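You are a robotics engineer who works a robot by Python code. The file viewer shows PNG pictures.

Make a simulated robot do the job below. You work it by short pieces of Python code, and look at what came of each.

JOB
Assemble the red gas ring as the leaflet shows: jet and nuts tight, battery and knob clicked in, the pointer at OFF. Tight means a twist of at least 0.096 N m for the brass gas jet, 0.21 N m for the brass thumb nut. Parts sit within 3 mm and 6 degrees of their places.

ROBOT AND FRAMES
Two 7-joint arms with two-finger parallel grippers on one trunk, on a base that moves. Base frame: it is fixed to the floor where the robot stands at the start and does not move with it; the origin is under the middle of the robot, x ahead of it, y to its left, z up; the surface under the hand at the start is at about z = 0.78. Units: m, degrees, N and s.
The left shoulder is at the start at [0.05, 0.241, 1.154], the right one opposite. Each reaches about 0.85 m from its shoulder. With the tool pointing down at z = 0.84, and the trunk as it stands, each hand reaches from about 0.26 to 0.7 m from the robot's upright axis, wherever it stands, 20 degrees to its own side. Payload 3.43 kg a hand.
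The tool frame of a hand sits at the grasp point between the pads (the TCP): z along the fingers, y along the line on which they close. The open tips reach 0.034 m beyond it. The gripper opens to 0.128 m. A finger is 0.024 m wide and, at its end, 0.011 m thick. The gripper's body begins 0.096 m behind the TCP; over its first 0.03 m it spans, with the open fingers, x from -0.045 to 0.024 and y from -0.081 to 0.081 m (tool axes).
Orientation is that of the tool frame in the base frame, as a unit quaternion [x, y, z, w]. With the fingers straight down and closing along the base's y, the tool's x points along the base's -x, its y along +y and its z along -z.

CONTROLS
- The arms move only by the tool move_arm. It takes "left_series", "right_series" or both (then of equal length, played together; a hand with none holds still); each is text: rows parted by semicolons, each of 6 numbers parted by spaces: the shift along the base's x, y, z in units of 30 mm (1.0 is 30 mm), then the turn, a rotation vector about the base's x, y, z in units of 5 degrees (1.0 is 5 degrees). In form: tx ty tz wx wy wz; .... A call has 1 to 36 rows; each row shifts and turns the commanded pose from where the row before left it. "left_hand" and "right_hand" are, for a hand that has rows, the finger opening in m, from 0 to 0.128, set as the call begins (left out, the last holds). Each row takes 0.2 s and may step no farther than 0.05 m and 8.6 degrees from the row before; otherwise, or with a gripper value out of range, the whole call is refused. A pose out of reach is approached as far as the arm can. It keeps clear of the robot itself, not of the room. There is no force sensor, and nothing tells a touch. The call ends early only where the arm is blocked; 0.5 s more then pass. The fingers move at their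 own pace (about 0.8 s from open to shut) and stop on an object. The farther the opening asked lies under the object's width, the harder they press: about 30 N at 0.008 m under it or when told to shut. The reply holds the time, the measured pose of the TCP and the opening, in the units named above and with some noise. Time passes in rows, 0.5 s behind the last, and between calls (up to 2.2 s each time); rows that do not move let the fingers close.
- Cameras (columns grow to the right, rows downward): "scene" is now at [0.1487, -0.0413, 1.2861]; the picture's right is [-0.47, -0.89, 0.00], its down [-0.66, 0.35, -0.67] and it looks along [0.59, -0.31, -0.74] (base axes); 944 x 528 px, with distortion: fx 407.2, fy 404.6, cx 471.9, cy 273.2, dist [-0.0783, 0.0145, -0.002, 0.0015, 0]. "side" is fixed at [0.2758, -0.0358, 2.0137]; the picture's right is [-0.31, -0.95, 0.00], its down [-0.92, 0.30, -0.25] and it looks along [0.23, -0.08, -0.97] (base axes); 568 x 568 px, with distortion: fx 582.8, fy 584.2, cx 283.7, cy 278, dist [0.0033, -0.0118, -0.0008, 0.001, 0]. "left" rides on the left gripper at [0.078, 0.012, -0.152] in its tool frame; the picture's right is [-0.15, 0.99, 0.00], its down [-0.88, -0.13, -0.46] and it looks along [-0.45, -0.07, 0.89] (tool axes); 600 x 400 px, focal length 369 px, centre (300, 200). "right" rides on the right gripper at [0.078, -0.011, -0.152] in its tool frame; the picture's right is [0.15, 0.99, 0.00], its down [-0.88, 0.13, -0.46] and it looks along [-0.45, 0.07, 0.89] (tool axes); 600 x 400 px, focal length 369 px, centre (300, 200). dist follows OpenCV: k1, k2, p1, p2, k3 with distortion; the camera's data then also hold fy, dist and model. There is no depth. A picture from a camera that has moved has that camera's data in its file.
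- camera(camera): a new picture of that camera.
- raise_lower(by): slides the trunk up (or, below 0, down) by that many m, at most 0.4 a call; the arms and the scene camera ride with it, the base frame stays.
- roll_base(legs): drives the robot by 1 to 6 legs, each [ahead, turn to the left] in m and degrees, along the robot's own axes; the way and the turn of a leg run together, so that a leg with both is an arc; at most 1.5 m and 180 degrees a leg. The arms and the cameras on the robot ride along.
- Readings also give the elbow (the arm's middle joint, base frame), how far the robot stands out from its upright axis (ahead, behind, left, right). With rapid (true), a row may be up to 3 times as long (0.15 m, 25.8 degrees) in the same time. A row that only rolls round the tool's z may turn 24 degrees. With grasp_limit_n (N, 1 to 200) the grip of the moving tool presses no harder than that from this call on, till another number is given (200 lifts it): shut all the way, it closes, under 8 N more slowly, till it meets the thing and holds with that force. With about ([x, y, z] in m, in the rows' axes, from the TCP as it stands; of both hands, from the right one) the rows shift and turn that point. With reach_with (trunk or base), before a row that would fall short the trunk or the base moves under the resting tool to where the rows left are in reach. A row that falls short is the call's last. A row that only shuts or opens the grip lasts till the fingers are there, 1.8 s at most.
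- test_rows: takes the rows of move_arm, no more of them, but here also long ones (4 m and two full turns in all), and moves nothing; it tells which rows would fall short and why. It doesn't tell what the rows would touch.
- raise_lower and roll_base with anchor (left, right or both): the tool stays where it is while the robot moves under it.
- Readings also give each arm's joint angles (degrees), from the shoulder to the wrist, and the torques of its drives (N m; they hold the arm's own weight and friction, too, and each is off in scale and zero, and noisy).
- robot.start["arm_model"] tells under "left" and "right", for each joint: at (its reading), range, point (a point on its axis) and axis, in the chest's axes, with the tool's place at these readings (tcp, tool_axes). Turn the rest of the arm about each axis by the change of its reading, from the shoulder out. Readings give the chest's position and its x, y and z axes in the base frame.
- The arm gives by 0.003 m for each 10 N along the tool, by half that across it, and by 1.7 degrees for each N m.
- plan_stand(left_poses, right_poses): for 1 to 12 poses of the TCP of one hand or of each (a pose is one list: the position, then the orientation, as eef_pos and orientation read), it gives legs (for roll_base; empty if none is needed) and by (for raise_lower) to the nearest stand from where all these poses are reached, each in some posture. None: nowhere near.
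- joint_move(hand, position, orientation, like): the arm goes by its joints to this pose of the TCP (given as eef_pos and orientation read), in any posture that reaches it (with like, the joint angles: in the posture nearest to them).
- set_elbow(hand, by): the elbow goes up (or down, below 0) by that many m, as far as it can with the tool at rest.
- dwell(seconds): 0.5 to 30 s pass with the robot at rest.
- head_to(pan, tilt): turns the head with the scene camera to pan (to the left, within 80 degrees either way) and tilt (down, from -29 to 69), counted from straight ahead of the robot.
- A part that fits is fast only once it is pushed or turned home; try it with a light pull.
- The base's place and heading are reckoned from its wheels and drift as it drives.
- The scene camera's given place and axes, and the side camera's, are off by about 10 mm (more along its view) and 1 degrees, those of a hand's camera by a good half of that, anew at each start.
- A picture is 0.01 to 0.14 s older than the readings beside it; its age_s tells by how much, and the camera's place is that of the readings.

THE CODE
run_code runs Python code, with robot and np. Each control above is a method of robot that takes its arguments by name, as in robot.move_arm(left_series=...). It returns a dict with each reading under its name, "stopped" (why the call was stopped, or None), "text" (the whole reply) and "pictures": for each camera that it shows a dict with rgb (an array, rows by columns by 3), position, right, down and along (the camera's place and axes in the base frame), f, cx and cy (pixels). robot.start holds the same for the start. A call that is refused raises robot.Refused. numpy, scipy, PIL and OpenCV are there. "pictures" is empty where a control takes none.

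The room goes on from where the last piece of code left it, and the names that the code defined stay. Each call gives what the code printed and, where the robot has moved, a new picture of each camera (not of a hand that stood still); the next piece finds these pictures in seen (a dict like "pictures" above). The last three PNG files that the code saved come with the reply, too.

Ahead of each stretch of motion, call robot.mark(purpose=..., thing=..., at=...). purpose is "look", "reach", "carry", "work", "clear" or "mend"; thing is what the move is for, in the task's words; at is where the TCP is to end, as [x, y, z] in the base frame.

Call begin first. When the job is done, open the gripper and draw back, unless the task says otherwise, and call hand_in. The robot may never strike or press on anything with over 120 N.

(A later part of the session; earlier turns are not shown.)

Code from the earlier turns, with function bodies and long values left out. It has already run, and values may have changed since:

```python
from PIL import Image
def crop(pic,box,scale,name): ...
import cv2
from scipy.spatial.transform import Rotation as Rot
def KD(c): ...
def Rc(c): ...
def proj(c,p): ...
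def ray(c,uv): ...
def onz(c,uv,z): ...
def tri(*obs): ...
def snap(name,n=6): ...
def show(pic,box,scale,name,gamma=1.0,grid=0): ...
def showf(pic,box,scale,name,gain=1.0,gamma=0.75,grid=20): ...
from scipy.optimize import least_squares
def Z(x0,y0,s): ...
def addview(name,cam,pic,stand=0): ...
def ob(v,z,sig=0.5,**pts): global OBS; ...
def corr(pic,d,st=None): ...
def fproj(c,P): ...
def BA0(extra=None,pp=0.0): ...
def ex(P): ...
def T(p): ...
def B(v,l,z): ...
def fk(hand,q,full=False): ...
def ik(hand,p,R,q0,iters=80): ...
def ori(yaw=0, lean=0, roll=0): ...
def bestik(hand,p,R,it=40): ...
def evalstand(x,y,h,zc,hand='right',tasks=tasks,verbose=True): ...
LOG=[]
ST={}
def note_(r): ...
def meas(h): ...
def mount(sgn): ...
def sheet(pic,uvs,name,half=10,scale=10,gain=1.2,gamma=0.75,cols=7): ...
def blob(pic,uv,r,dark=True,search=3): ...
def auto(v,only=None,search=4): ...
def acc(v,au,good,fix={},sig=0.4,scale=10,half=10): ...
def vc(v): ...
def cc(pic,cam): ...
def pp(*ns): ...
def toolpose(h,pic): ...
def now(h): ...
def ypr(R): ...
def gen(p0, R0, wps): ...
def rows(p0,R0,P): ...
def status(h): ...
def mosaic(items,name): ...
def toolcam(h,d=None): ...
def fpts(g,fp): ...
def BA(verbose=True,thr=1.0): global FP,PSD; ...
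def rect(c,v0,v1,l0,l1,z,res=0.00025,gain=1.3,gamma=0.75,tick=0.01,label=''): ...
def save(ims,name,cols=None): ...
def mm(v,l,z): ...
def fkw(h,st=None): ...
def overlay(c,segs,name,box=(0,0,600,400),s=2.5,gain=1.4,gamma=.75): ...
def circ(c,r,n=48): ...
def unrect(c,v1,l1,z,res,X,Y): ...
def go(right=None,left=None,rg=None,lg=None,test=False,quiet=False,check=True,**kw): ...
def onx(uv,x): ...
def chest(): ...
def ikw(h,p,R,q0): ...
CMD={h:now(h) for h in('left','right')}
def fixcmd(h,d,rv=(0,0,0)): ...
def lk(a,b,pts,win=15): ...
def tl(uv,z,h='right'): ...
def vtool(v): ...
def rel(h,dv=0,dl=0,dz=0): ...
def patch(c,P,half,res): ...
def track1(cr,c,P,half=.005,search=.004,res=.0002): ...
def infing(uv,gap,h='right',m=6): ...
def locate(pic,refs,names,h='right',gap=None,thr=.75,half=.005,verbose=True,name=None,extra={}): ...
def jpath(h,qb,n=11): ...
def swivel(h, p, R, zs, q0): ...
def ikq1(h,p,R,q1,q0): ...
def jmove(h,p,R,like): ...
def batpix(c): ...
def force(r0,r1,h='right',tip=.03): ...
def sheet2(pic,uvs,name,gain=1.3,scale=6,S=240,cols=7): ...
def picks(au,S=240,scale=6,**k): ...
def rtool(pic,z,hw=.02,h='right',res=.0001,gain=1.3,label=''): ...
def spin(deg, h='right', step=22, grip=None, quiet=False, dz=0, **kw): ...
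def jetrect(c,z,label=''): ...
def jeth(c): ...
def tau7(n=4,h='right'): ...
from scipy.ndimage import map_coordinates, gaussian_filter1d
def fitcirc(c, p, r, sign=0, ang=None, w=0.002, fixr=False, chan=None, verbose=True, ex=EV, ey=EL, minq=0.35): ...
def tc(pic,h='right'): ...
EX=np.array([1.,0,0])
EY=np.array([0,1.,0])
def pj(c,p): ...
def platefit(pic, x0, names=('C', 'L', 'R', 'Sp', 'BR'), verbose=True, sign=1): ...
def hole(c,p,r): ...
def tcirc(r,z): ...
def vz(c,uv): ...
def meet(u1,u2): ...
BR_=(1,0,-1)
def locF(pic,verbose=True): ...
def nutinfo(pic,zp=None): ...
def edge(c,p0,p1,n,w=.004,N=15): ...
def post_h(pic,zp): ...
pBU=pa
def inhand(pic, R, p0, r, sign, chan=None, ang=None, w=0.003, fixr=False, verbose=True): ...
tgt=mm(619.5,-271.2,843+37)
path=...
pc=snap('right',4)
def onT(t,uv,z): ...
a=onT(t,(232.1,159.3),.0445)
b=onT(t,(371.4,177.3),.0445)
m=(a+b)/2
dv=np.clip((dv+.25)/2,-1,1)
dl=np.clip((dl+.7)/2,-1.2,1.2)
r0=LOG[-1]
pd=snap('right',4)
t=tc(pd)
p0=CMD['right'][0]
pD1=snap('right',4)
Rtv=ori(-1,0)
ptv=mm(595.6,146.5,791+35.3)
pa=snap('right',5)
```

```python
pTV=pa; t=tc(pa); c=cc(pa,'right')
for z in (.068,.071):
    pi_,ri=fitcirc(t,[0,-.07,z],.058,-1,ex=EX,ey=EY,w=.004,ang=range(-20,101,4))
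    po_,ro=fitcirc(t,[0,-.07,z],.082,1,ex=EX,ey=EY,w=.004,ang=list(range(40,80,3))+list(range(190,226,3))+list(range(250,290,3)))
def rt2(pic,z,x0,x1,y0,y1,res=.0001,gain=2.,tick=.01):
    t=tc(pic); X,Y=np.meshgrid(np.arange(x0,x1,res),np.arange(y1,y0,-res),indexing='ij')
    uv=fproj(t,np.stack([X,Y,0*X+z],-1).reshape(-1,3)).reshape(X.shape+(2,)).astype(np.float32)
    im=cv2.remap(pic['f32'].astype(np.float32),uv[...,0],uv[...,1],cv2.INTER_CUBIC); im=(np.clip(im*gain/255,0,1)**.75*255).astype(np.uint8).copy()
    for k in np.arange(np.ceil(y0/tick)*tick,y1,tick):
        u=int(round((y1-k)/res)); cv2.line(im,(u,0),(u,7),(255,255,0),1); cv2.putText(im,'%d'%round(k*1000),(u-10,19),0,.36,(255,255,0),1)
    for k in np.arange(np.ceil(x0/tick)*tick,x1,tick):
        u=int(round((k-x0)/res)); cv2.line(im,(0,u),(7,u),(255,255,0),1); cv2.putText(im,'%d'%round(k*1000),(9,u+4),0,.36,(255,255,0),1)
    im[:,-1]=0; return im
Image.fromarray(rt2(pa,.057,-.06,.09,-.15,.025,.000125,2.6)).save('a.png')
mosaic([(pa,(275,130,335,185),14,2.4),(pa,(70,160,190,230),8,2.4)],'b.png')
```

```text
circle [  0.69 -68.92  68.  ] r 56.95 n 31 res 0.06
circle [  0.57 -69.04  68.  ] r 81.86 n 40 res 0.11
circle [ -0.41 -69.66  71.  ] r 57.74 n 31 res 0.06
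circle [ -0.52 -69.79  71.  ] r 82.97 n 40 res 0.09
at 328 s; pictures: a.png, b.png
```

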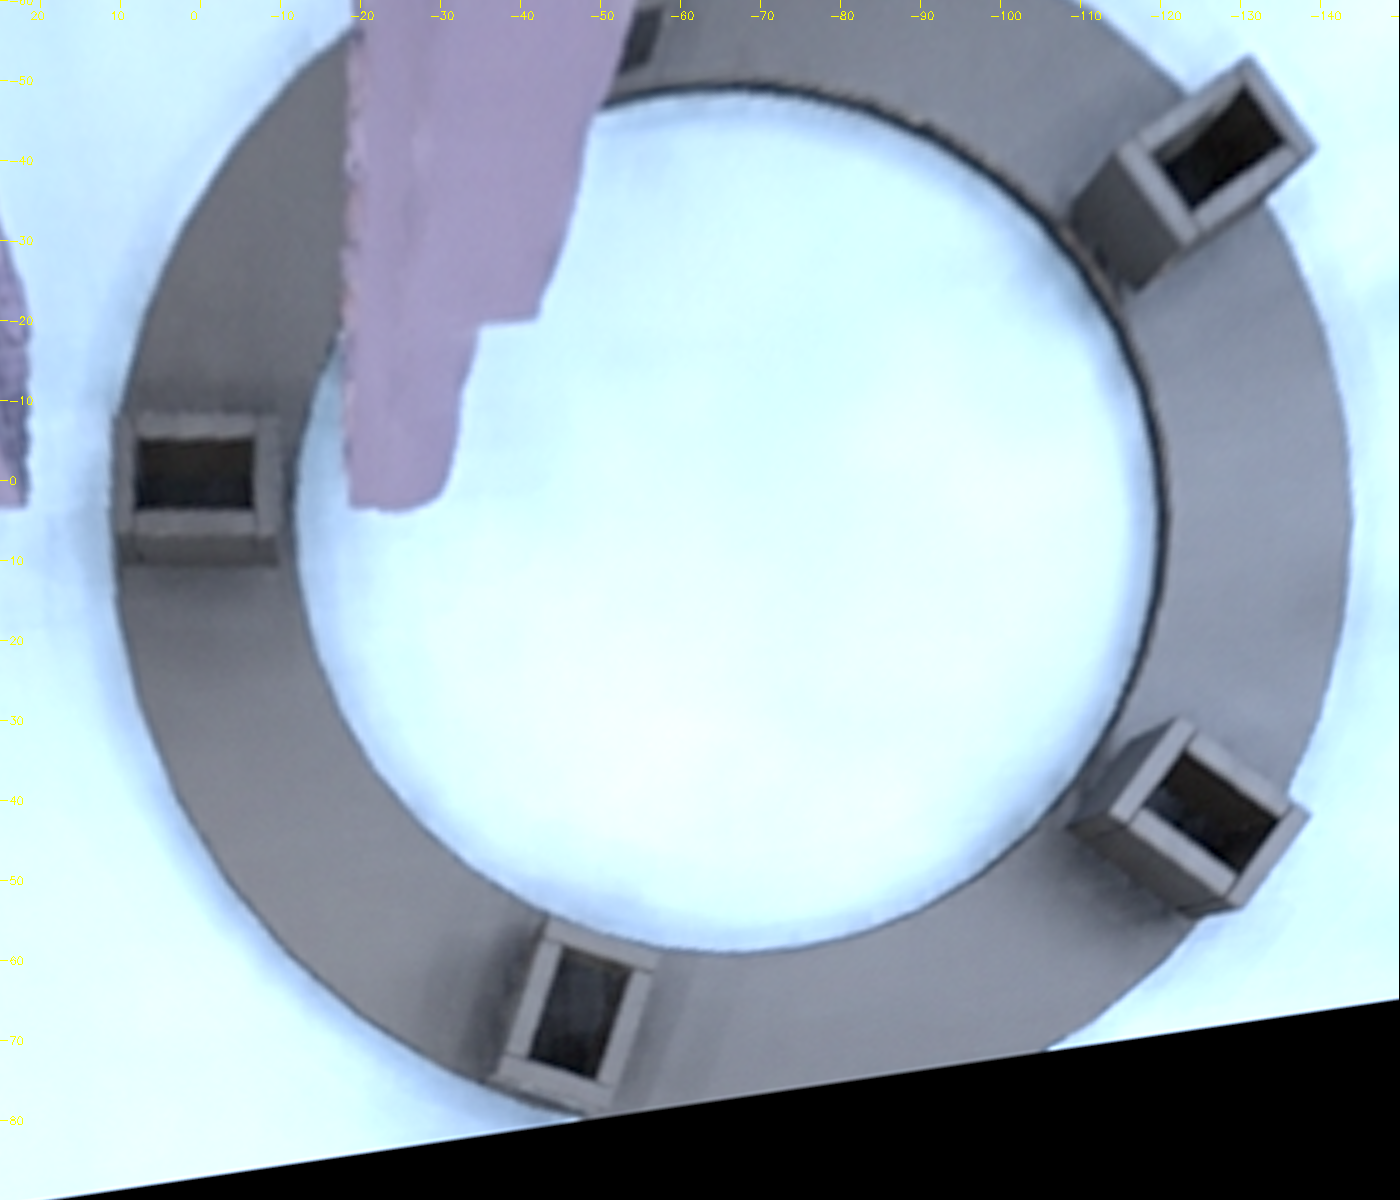

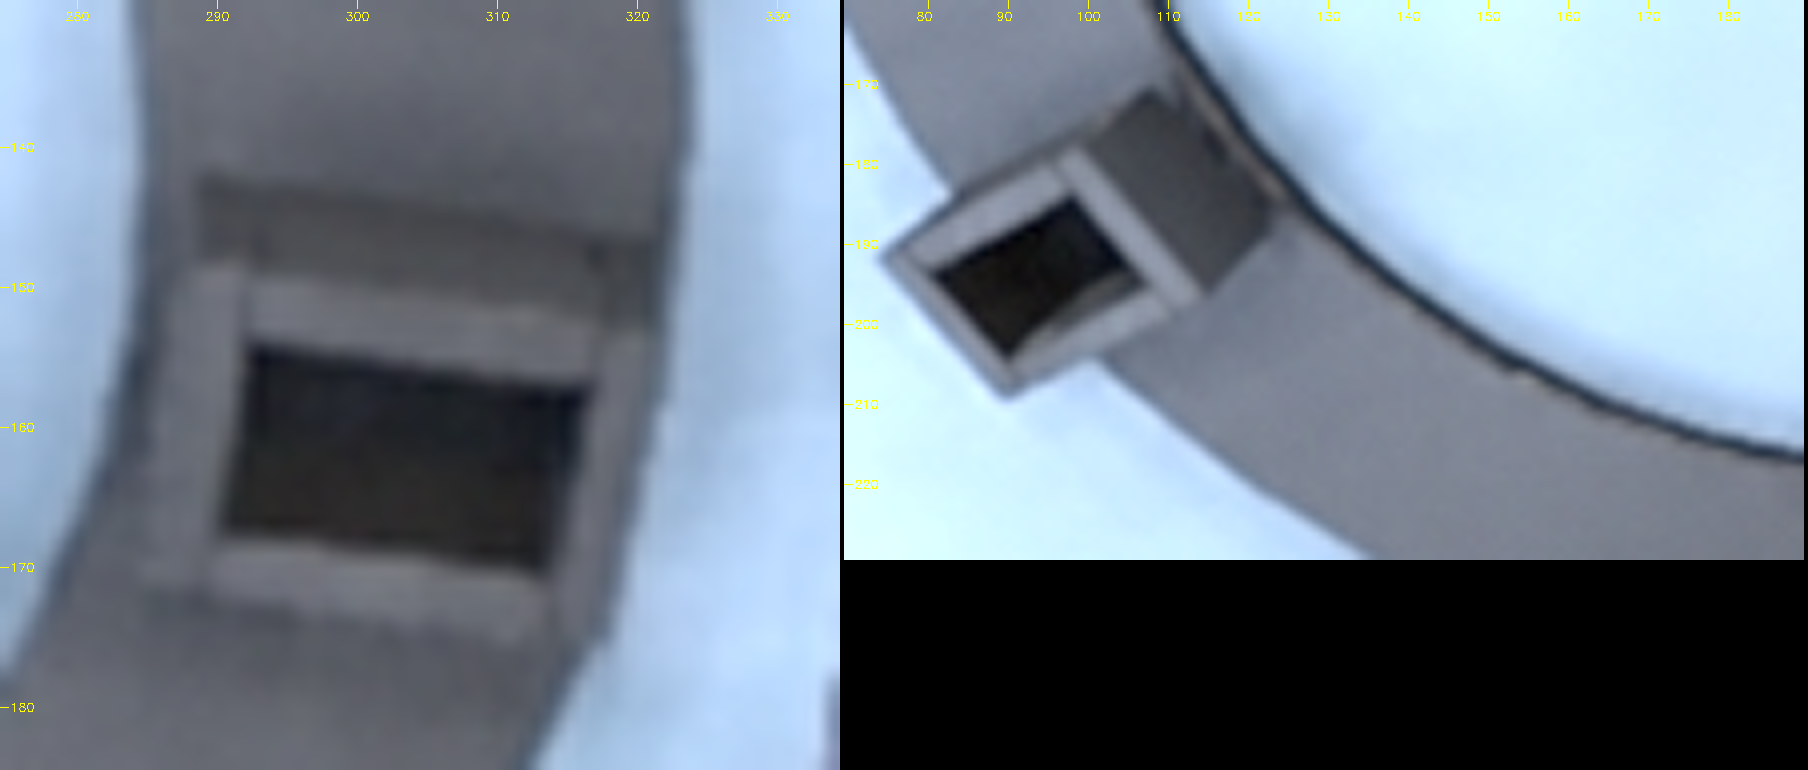

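```python
r0=LOG[-1]
pg=CMD['right'][0]+Rtv@np.array([-.0005,.0005,.0265])
go(right=[(pg+mm(0,0,10),None,.012),(pg,None,.005)],rg=.030,quiet=True)
rfree=LOG[-1]
go(right=[('wait',1)],rg=0.0,grasp_limit_n=200)
pb=snap('right',4)
def trivfit(pic,x0,verbose=True,sign=1):
    # pose of the ring's top face in the tool frame from its inner and outer edges
    t=tc(pic); im=pic['f32'].mean(2); x=np.array(x0,float)
    arcs=[(.0578,-sign,range(-22,30,4)),(.0578,-sign,range(40,76,4)),(.0828,sign,list(range(40,78,3))+list(range(-104,-74,3))+list(range(-168,-136,3))+list(range(104,128,3)))]
    for it in range(3):
        R=Rot.from_rotvec([x[3],x[4],0]).as_matrix(); U=[];Rr_=[]
        for r,sg,angs in arcs:
            for a in np.radians(list(angs)):
                d=R@[np.cos(a),np.sin(a),0]; tt=np.linspace(-.003,.003,61); uv=fproj(t,x[:3]+(r+tt)[:,None]*d)
                if uv[:,1].min()<3 or uv[:,0].min()<3 or uv[:,1].max()>285 or infing(uv[30],ST['right_finger_gap'],'right'): continue
                g=sg*gaussian_filter1d(map_coordinates(im,[uv[:,1],uv[:,0]],order=3),2,order=1); k=np.argmax(g[3:-3])+3
                U.append(uv[k]); Rr_.append(r)
        D=np.array([onz(t,u,.05)-t['position'] for u in U]); Rr_=np.array(Rr_)
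        def f(x):
            n=Rot.from_rotvec([x[3],x[4],0]).as_matrix()[:,2]; P=t['position']+D*((x[:3]-t['position'])@n/(D@n))[:,None]
            return (np.linalg.norm(P-x[:3],axis=1)-Rr_)*1000
        s=least_squares(f,x,loss='cauchy',f_scale=.2,x_scale=.01); x=s.x
    if verbose: print('trivet',np.round(x[:3]*1000,2),'tilt',np.round(np.degrees(x[3:]),2),len(U),'res',np.round(np.median(np.abs(s.fun)),2))
    return x
x0=trivfit(pTV,[0,-.07,.0705,0,0]); x1=trivfit(pb,[0,-.07,.044,0,0])
robot.mark(purpose='carry',thing='trivet ring',at=mm(641.6,-204,876).tolist())
go(right=[(rel('right',0,0,10),None,.004)])
print(force(rfree,LOG[-1]))
pb2=snap('right',4); x2=trivfit(pb2,x1)
mosaic([(pb,(20,0,370,290),2.8,1.6),(pb2,(20,0,370,290),2.8,1.6)],'a.png')
```

```text
right TCP [596.7 146.  828.1] ypr [-1.1 -0.1  0. ] err [ 0.6 -1.   0.3] [ 0.05  0.12 -0.08] read-cam [-1.2  1.  -0.5] gap 0.0205 
   q [74.6, 25.5, -85.2, 83.4, -103.4, 86.5, -96.5] tau [15.83, -0.2, 6.8, 1.67, 0.01, 0.21, 0.12] t 329.7
trivet [ -0.46 -69.7   71.03] tilt [ 0.25 -0.2 ] 63 res 0.09
trivet [  0.17 -70.42  43.93] tilt [ 0.26 -0.08] 62 res 0.1
right TCP [597.7 146.1 836.7] ypr [-1.1  0.1  0.2] err [ 1.6 -0.9 -1.1] [ 0.19 -0.09 -0.07] read-cam [-0.8  0.6  0.3] gap 0.0205 
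   q [75.5, 25.7, -84.7, 84.1, -102.9, 87.3, -96.1] tau [17.11, -0.64, 7.41, 1.27, -0.01, 0.24, 0.08] t 330.8
[ 0.2  0.2 -3.6]
trivet [  0.1  -70.42  43.93] tilt [ 0.3  -0.02] 62 res 0.1
at 331 s; pictures: scene, right, side, a.png
```

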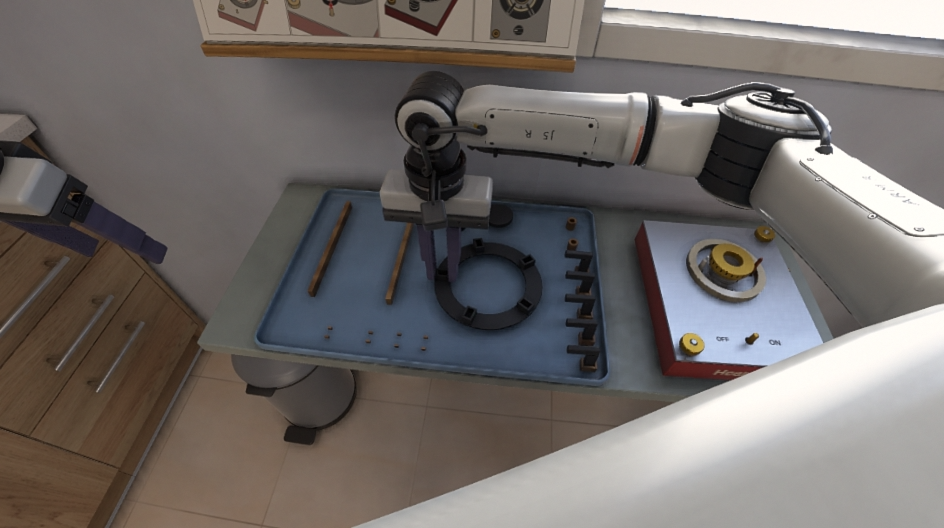

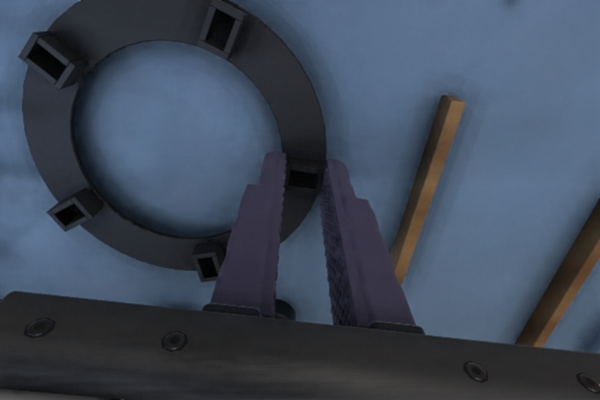

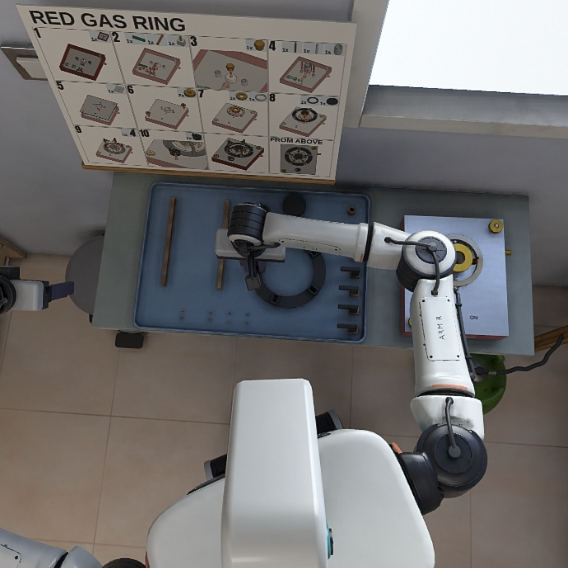

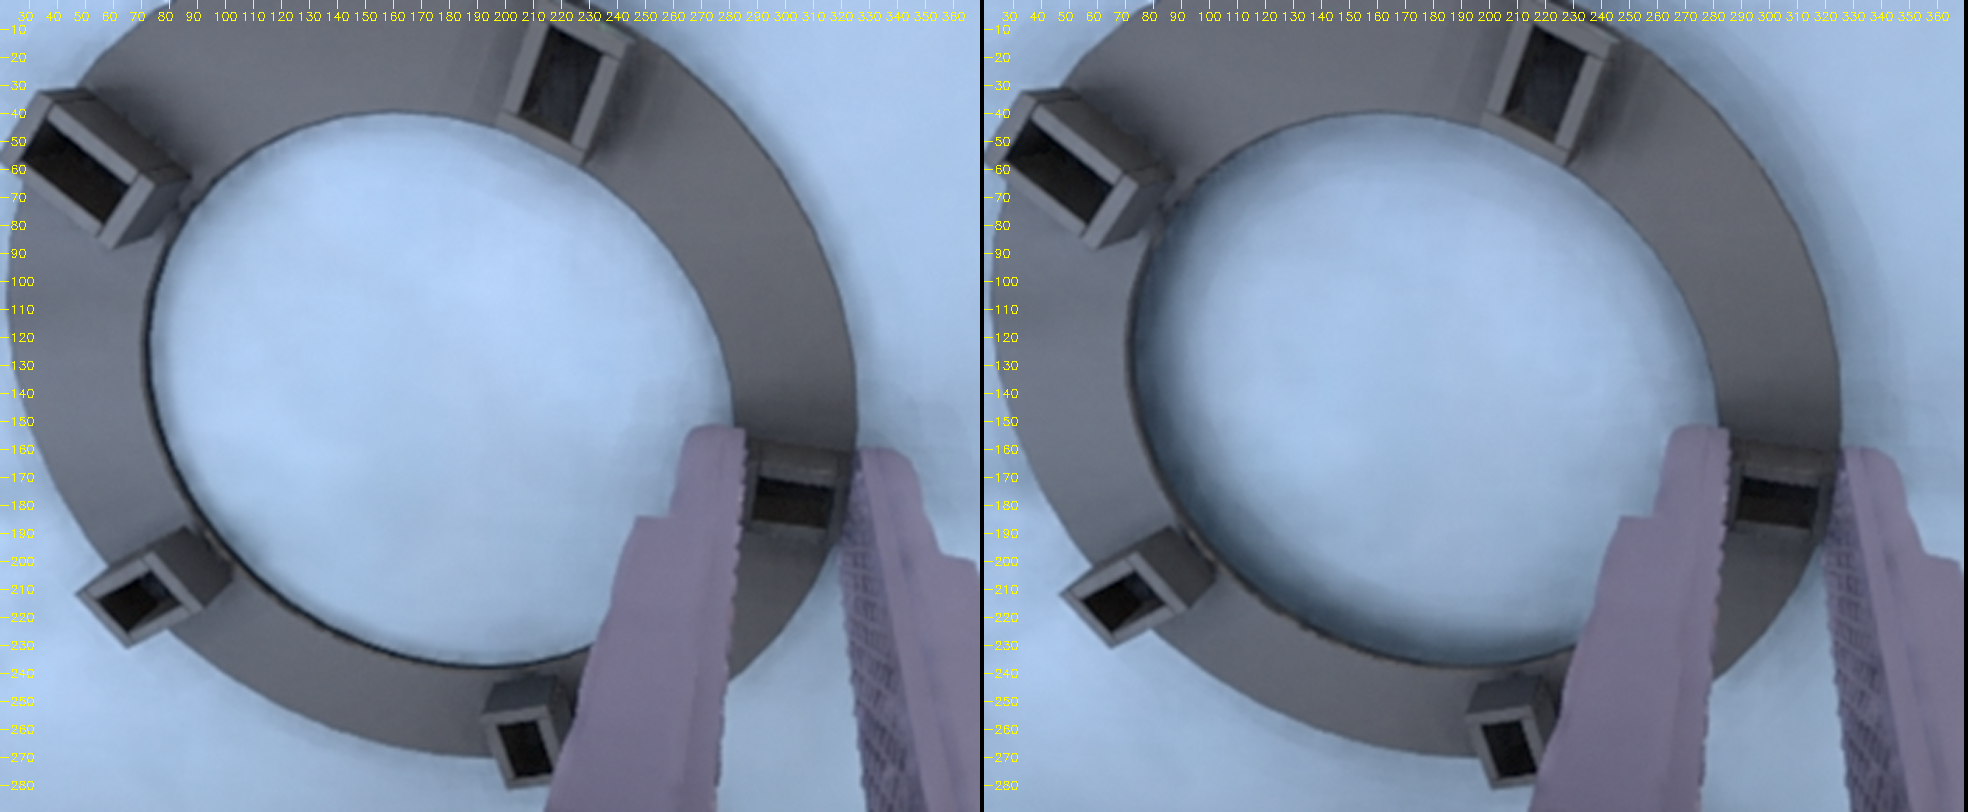

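```python
cD=locate(pD1,['right52'],['qF','qB','spin'])
pdr_,rdr=fitcirc(cD,mm(620.6,-270.8,841.3),.057,0,chan=BR_,ang=range(0,360,5)); fitcirc(cD,mm(620.6,-270.8,841.3),.045,0,chan=BR_,ang=range(20,161,5))
pbn,_=fitcirc(cD,mm(620,-270.2,861),.0143,1,chan=BR_,ang=range(10,171,5)); fitcirc(cD,mm(620,-270.2,861),.030,-1,chan=BR_,ang=range(-170,-9,5))
Rtv2=ori(-17.8,0)
tgt=mm(620.6,-270.8,0)-Rtv2@[.0001,-.0704,0]+mm(-1,-.2,890)
p0=CMD['right'][0]
path=[(p0+mm(0,0,20),None,.012),(p0+mm(0,-12,52),None,.022),(mm(598,-60,920),ori(-10),.036),(tgt+mm(-5,20,33),ori(-17),.034),(tgt+mm(0,0,27),Rtv2,.02),(tgt,None,.011)]
go(right=path)
pc=snap('right',5)
showf(pc,(0,0,420,300),4.5,'a.png',1.2)
x3=trivfit(pc,x2)
```

```text
located [ 620.2 -270.9  914.9] [-90.33   0.24  -0.06] vs cmd [  24.1 -417.9   77.1] {'qF': [0.1, -0.2], 'spin': [-0.2, 0.1]}
circle [ 619.95 -270.34  841.3 ] r 56.4 n 72 res 0.14
circle [ 620.04 -270.01  841.3 ] r 44.26 n 29 res 0.15
circle [ 619.58 -269.24  861.  ] r 14.15 n 33 res 0.03
circle [ 619.7  -269.67  861.  ] r 29.78 n 33 res 0.07
right TCP [ 642.2 -205.5  890.5] ypr [-17.9   0.3   0.1] err [ 1.  -1.5  0.5] [ 0.   -0.29 -0.14] read-cam [-1.3  1.2 -1.2] gap 0.0205 
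   q [72.1, 81.5, -76.6, 103.9, -93.8, 86.3, -115.2] tau [9.53, 2.46, 7.67, 0.17, -0.14, 0.3, 0.1] t 335.0
trivet [ -1.19 -69.94  45.2 ] tilt [1.43 0.44] 62 res 0.13
at 335 s; pictures: scene, right, side, a.png
```

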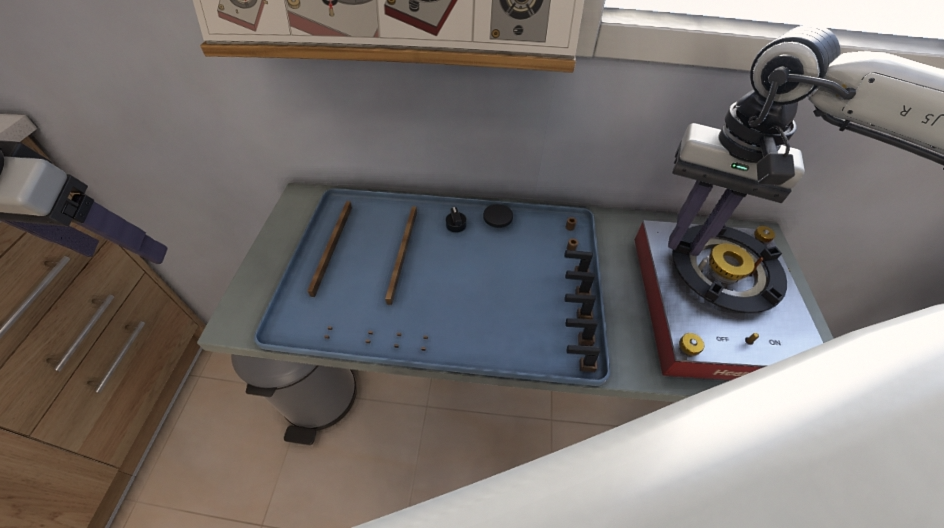

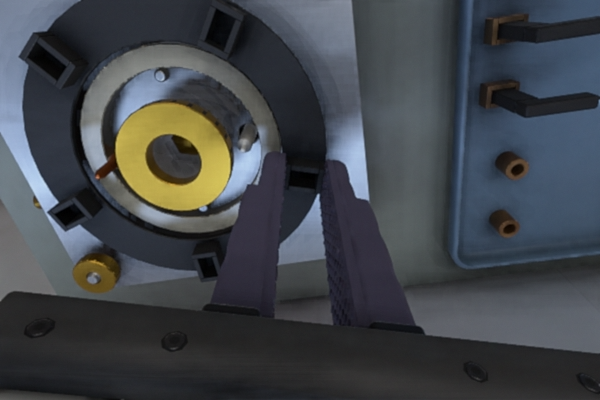

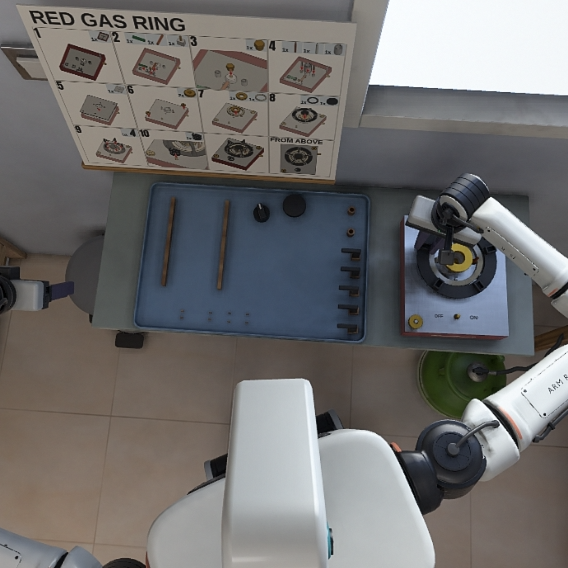

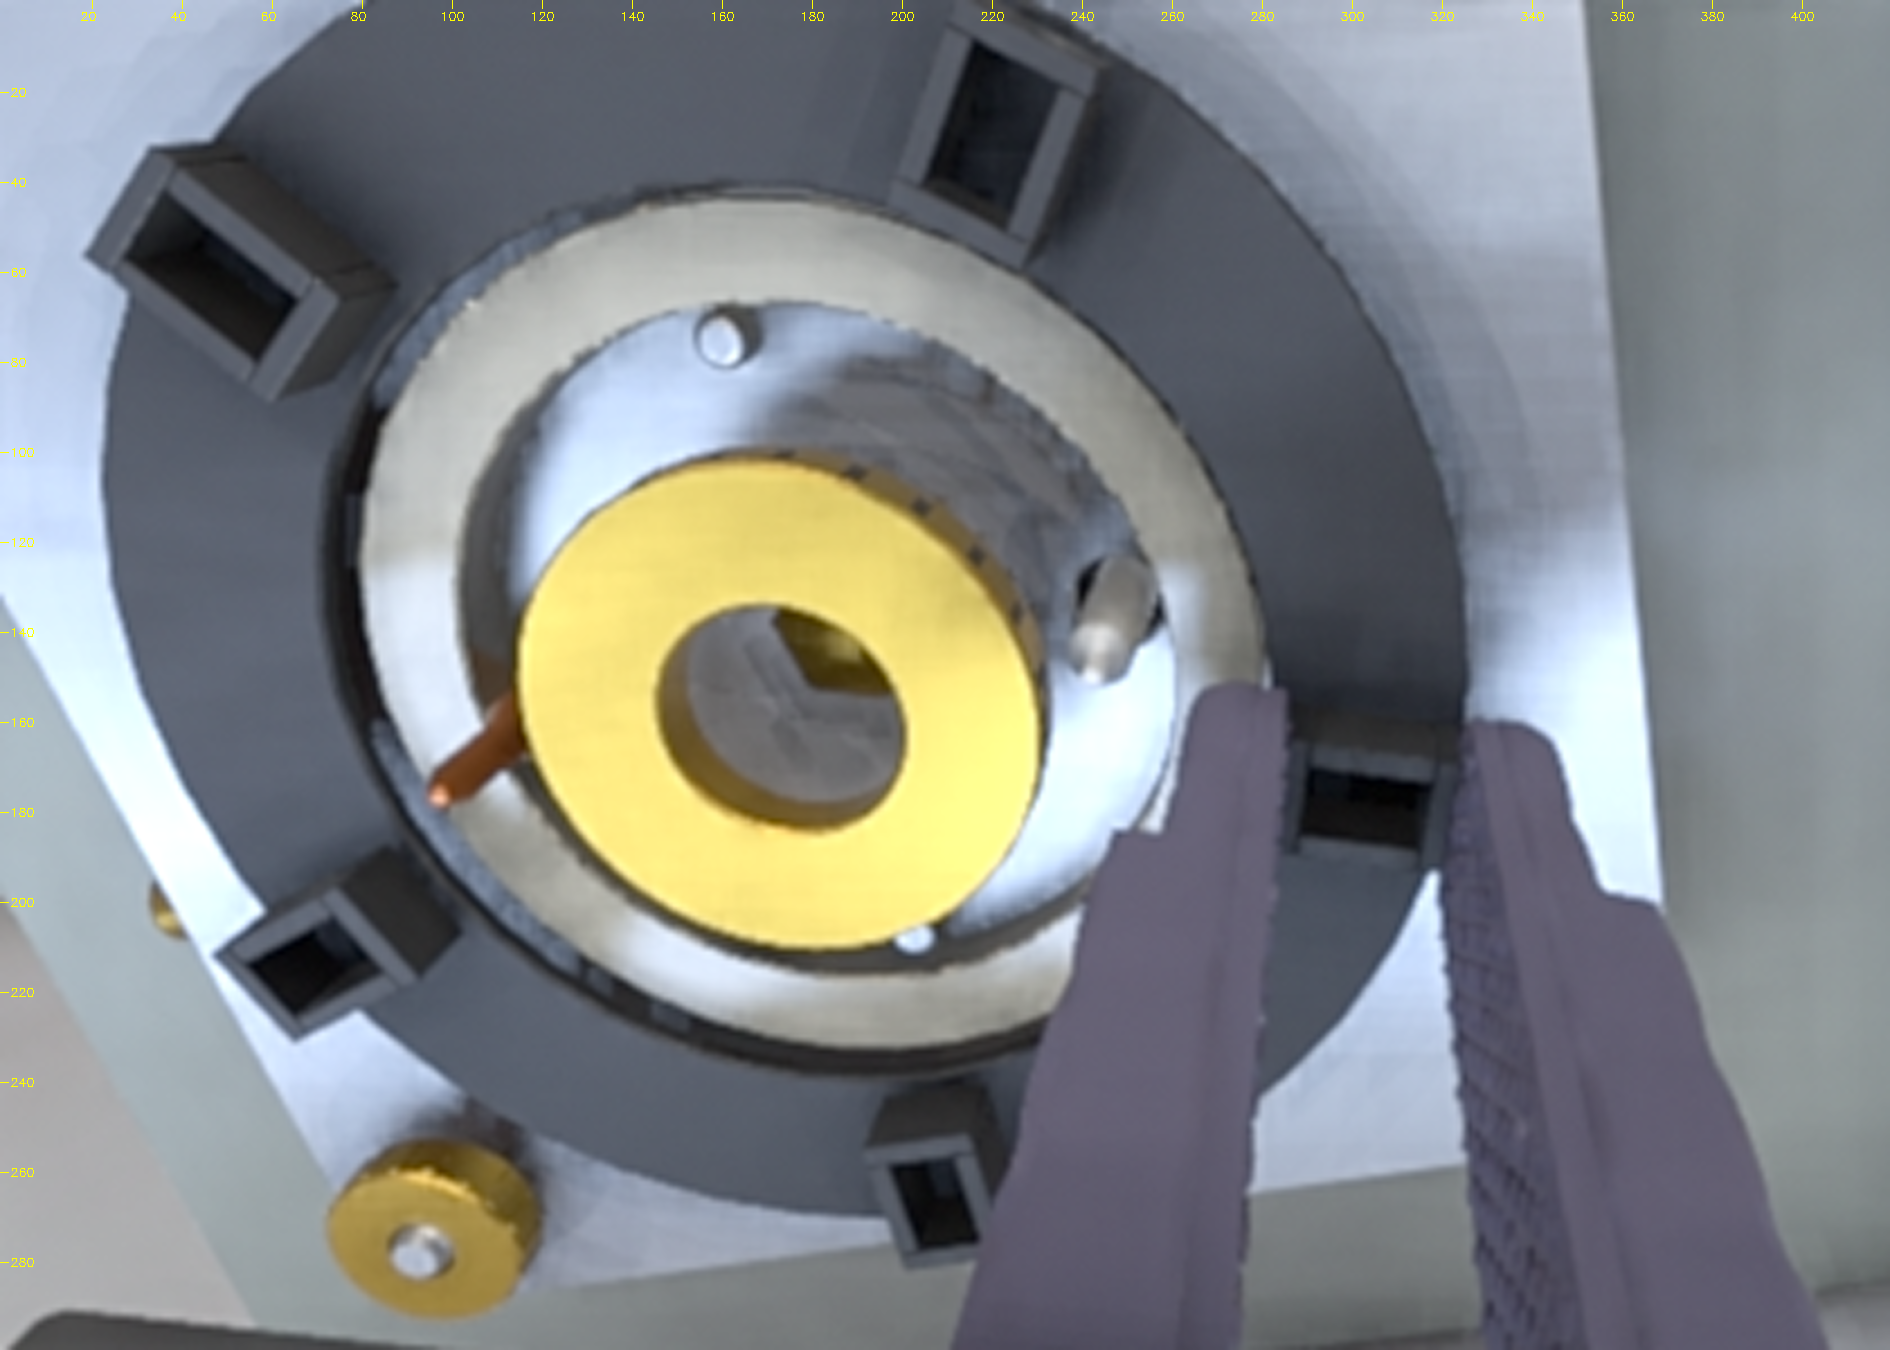

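```python
t=tc(pc)
for z in (.049,.051,.053):
    p1,r1=fitcirc(t,[0,-.0704,z],.057,-1,ex=EX,ey=EY,w=.002,ang=list(range(-170,-20,4)),chan=(1,1,0))
    p2,r2=fitcirc(t,[0,-.0704,z],.045,1,ex=EX,ey=EY,w=.002,ang=list(range(-30,80,4)),chan=(1,0,-1))
    p2,r2=fitcirc(t,[0,-.0704,z],.045,1,ex=EX,ey=EY,w=.002,ang=list(range(-200,-30,4)),chan=(1,1,0))
fitcirc(t,[0,-.0704,.0439],.0828,1,ex=EX,ey=EY,w=.002,ang=list(range(40,78,3))+list(range(-104,-74,3))+list(range(-168,-136,3))+list(range(104,128,3)))
fitcirc(tc(pb2),[0,-.0704,.0439],.0828,1,ex=EX,ey=EY,w=.002,ang=list(range(40,78,3))+list(range(-104,-74,3))+list(range(-168,-136,3))+list(range(104,128,3)))
c=locate(pc,['right52'],['qF'],extra=dict(qF=(160.3,75.3),qB=(202.6,208.2),postB=(92.6,277.6)))
print(T(c['tp']+c['tR']@x2[:3])*1000)
```

```text
circle [ -0.02 -70.28  49.  ] r 55.96 n 33 res 0.1
circle [  0.25 -69.77  49.  ] r 44.88 n 24 res 0.1
circle [  0.14 -70.2   49.  ] r 45.04 n 42 res 0.23
circle [ -0.82 -70.85  51.  ] r 56.5 n 33 res 0.1
circle [ -0.4  -70.31  51.  ] r 45.18 n 23 res 0.15
circle [ -0.67 -70.76  51.  ] r 45.49 n 42 res 0.22
circle [ -1.62 -71.41  53.  ] r 57.06 n 33 res 0.1
circle [ -1.17 -70.86  53.  ] r 45.59 n 23 res 0.15
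circle [ -1.39 -71.57  53.  ] r 45.73 n 42 res 0.22
circle [  0.37 -70.55  43.9 ] r 82.82 n 38 res 0.13
circle [  0.27 -70.63  43.9 ] r 82.95 n 42 res 0.1
located [ 641.9 -203.6  890.8] [-17.77   0.26   0.06] vs cmd [0.7 0.4 0.8] {'qF': [-0.7, -0.0], 'qB': [0.5, -1.0], 'postB': [0.3, 1.4]}
[ 620.5539 -270.6863  846.8397]
at 335 s; pictures: none, as the robot has not moved
```

```python
r0=LOG[-1]
go(right=[(rel('right',.35,-.2,-3),None,.003),(rel('right',.35,-.2,-13.3),None,.0027)])
print(force(r0,LOG[-1]))
pd=snap('right',5)
showf(pd,(0,0,420,300),4.5,'a.png',1.2)
fitcirc(tc(pd),[0,-.0704,.0439],.0828,1,ex=EX,ey=EY,w=.002,ang=list(range(40,78,3))+list(range(-104,-74,3))+list(range(-168,-136,3))+list(range(104,128,3)))
s=snap('scene',4); showf(s,(650,200,810,330),10,'b.png',1.3)
```

```text
right TCP [ 643.5 -204.   877.9] ypr [-17.9   0.2  -0.1] err [1.9 0.2 1.2] [-0.14 -0.13 -0.07] read-cam [-1.7  0.4  0.7] gap 0.0205 
   q [70.8, 81.1, -77.2, 103.4, -94.5, 84.6, -115.2] tau [7.46, 2.2, 6.28, 0.32, -0.15, 0.13, 0.08] t 336.4
[-0.2 -0.3  5.5]
circle [  0.29 -70.56  43.9 ] r 82.8 n 42 res 0.13
at 336 s; pictures: scene, right, side, a.png, b.png
```

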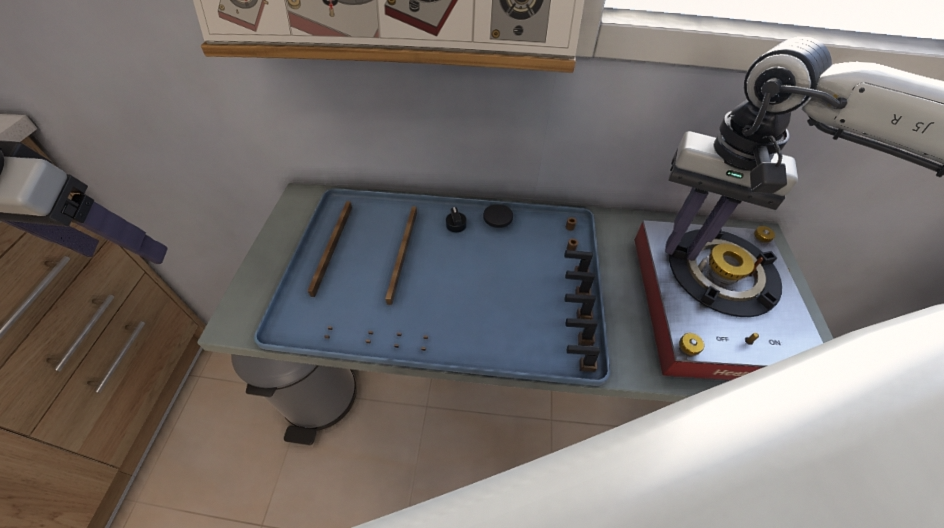

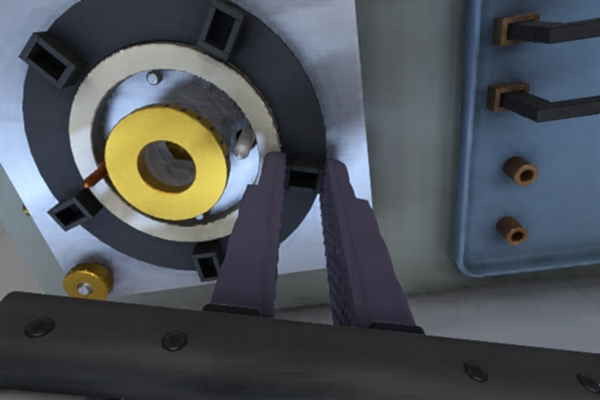

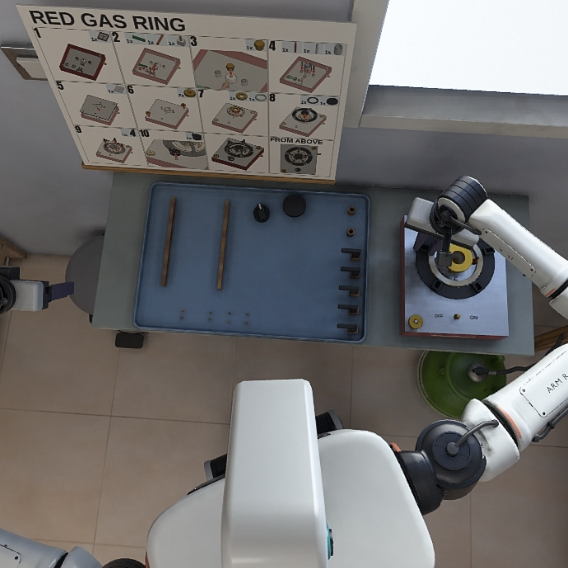

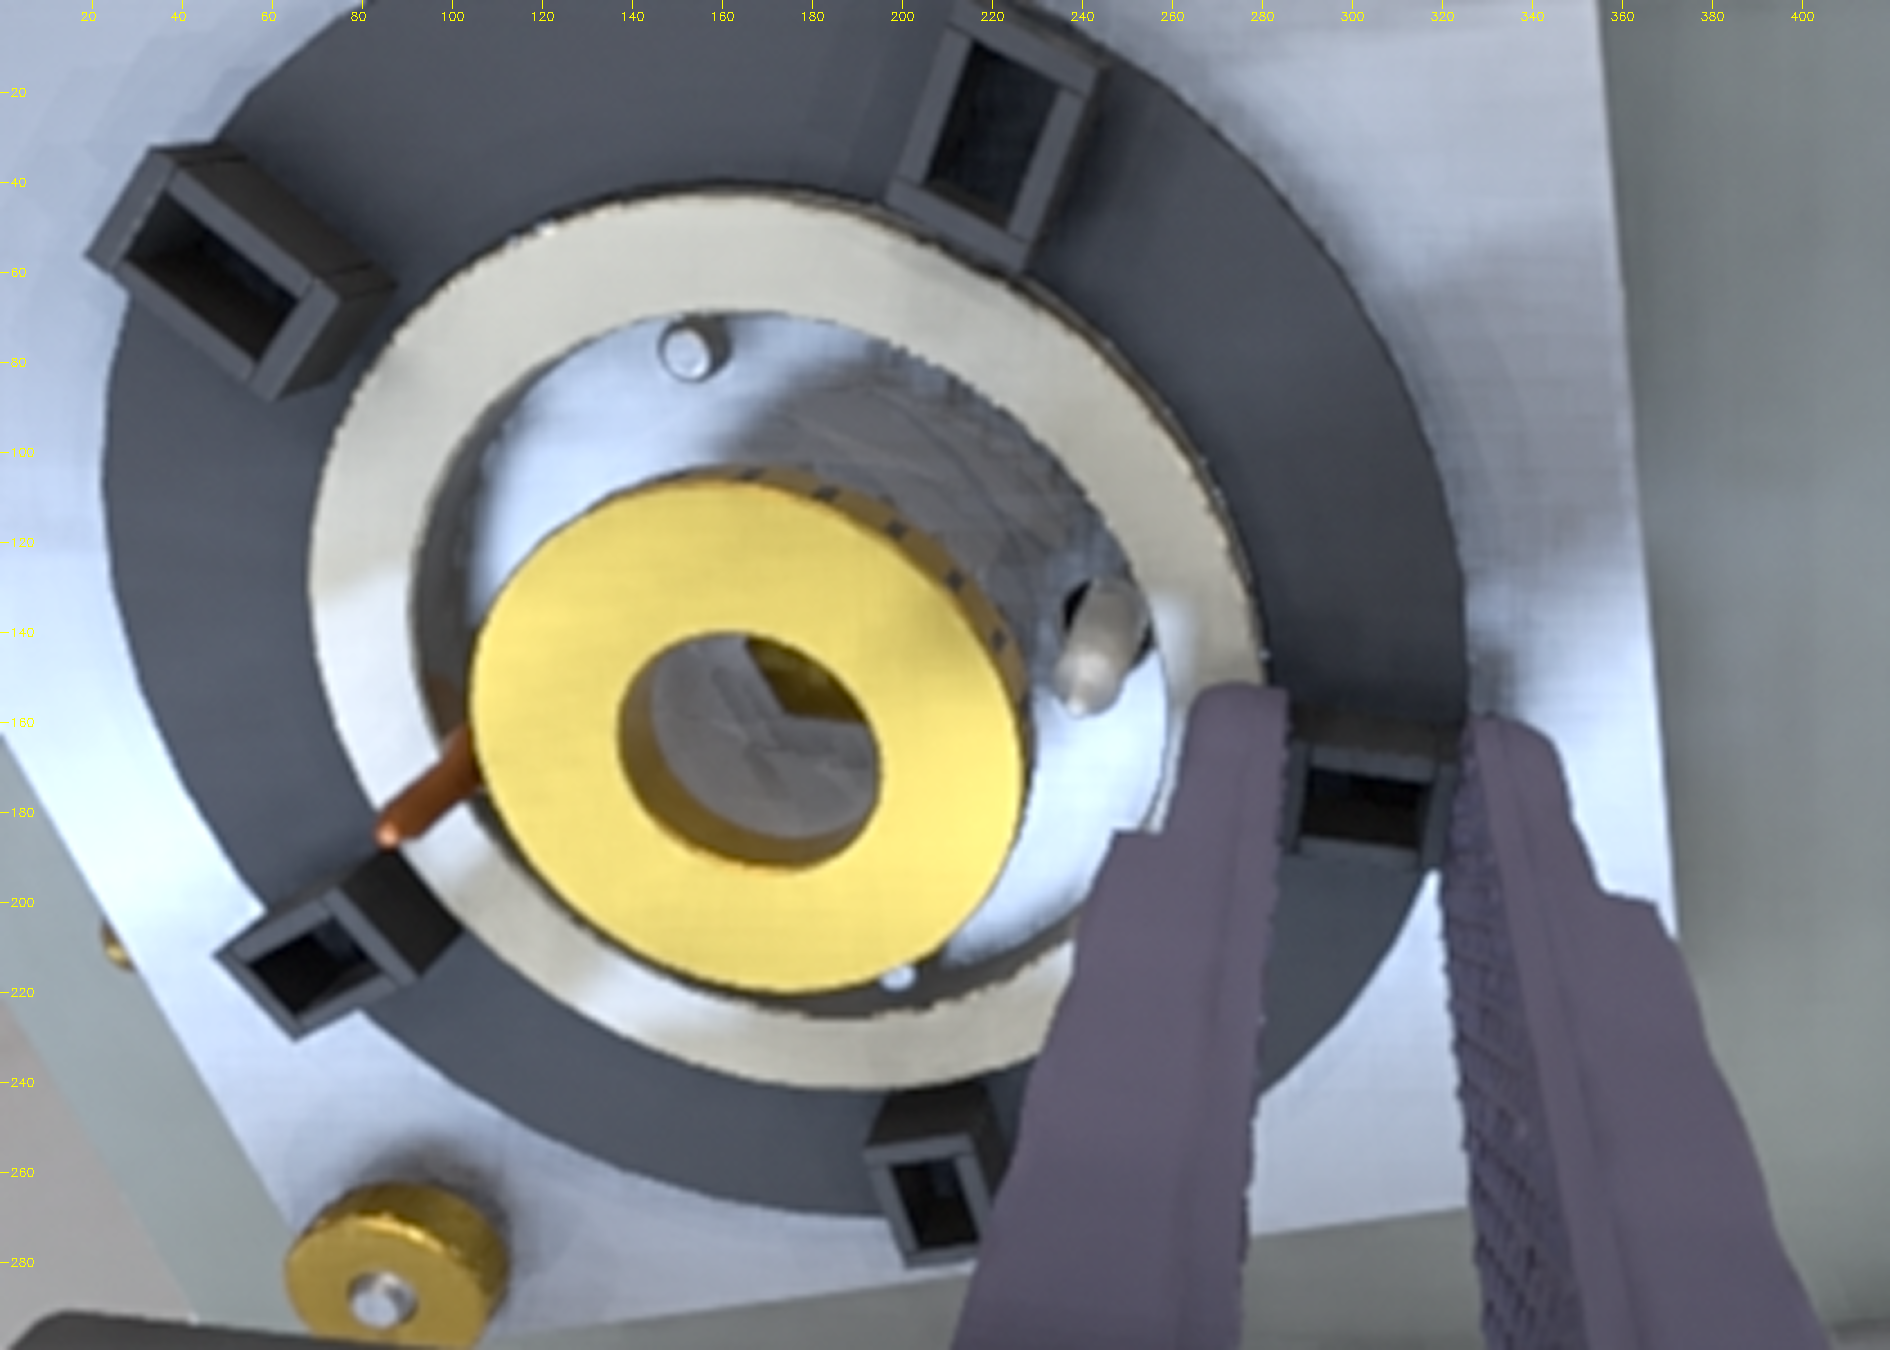

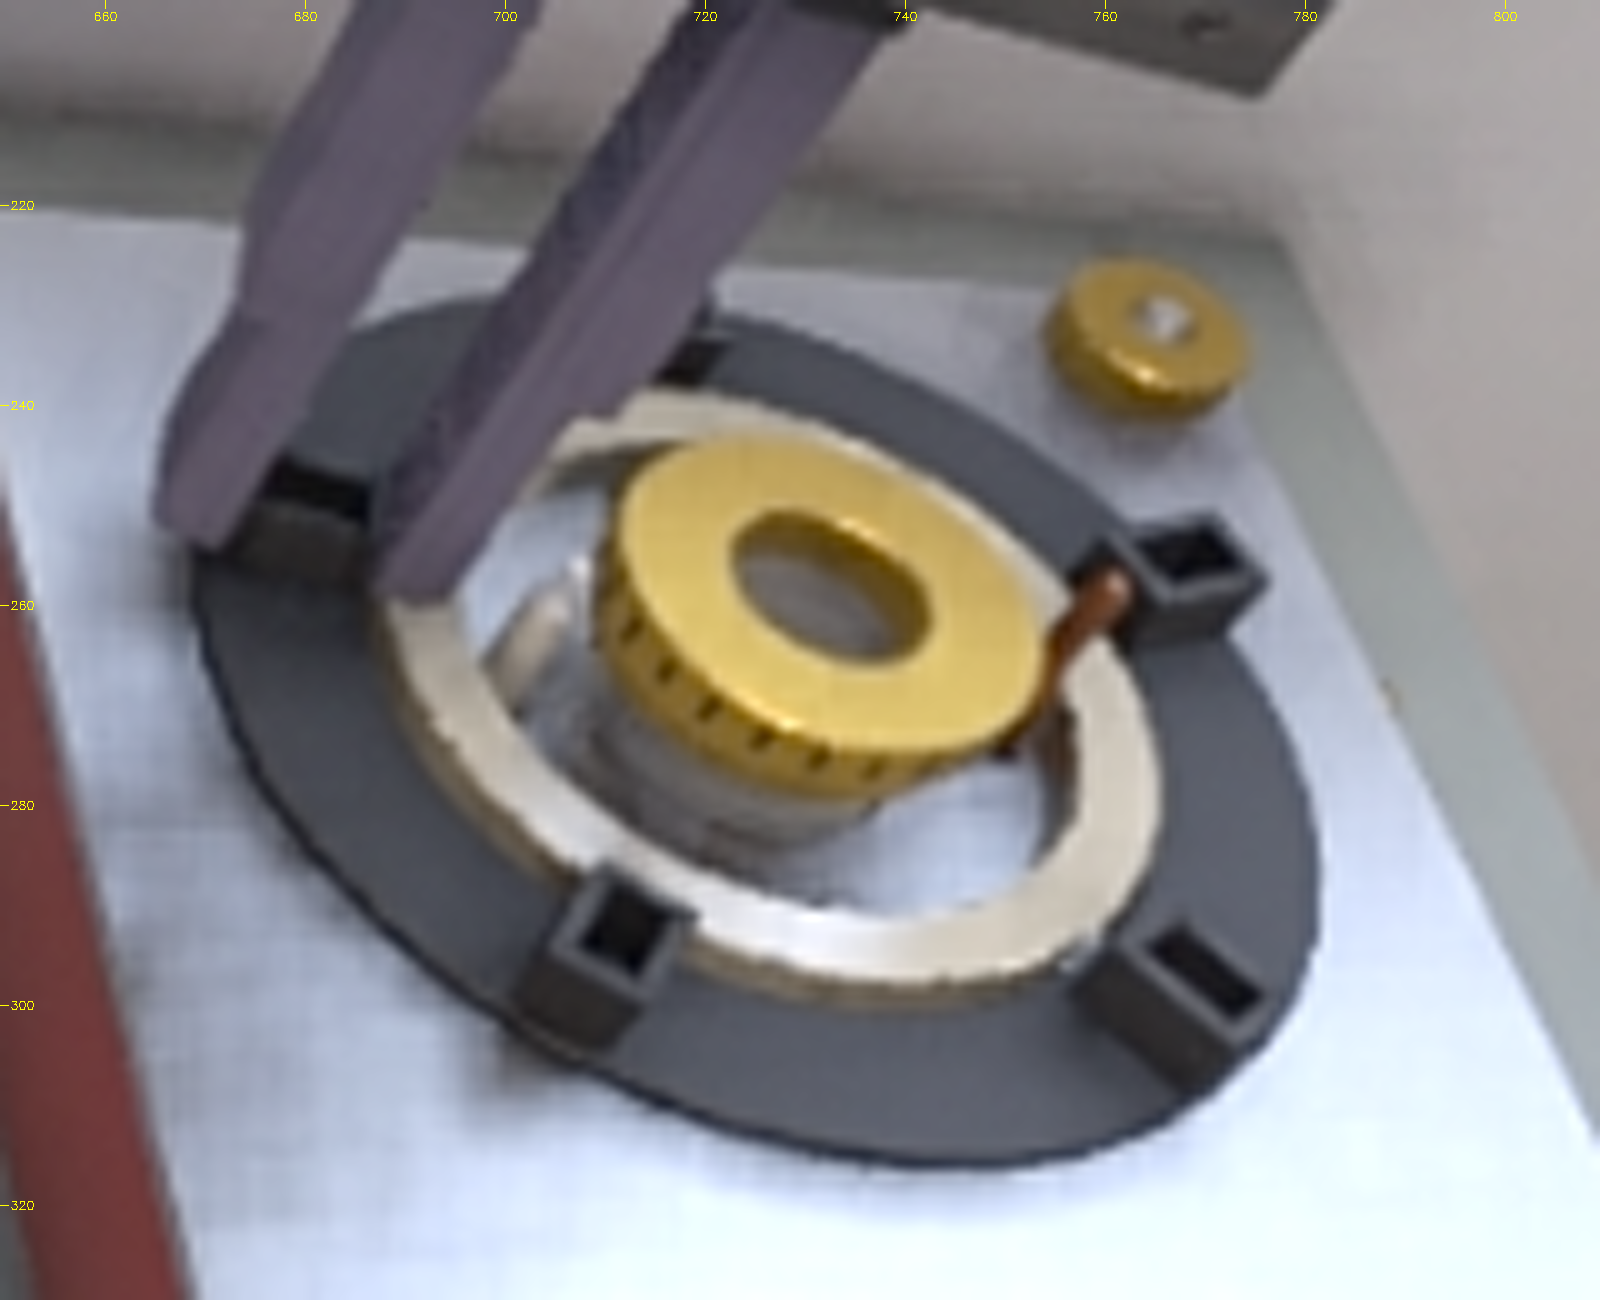

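```python
c=cc(pBU,'right')
for z in (793,794,795,796):
    fitcirc(c,mm(743,69.5,z),.024,1,ang=range(20,140,4),w=.004)
p0=CMD['right'][0]
robot.mark(purpose='clear',thing='trivet ring',at=(p0+mm(0,0,36)).tolist())
go(right=[(p0+mm(0,0,1.3),None,.002),('wait',2),(p0+mm(0,0,36),None,.018)],rg=.027,quiet=True)
pT2=snap('right',5)
Rc_=ori(0,24)
pcap=mm(743.3,69.5,789.3)-Rc_@[.005,0,.0353]
hov=pcap-Rc_[:,2]*.03
robot.mark(purpose='reach',thing='black cap',at=pcap.tolist())
go(right=[(mm(640,-140,915),ori(-12,7),.035),(mm(672,30,880),ori(-2,22),.04),(hov,Rc_,.03)],rg=.058)
pa=snap('right',5)
showf(pa,(0,0,600,400),2.5,'a.png',1.5)
showf(pT2,(0,0,420,300),4,'b.png',1.2)
```

```text
circle [747.89  69.54 793.  ] r 28.64 n 22 res 0.09
circle [746.6  69.6 794. ] r 27.85 n 22 res 0.08
circle [745.44  68.77 795.  ] r 27.93 n 22 res 0.08
circle [744.25  68.27 796.  ] r 27.7 n 22 res 0.1
right TCP [720.4  70.1 851.7] ypr [-0.4 24.1 -0.1] err [-0.9  0.6  0.7] [-0.09 -0.1  -0.43] read-cam [-1.3 -0.6 -0.5] gap 0.0575 
   q [75.4, 38.0, -86.2, 89.8, -125.3, 80.1, -99.8] tau [14.71, 0.59, 6.87, 1.57, -0.52, -0.12, 0.1] t 340.4
at 340 s; pictures: scene, right, side, a.png, b.png
```

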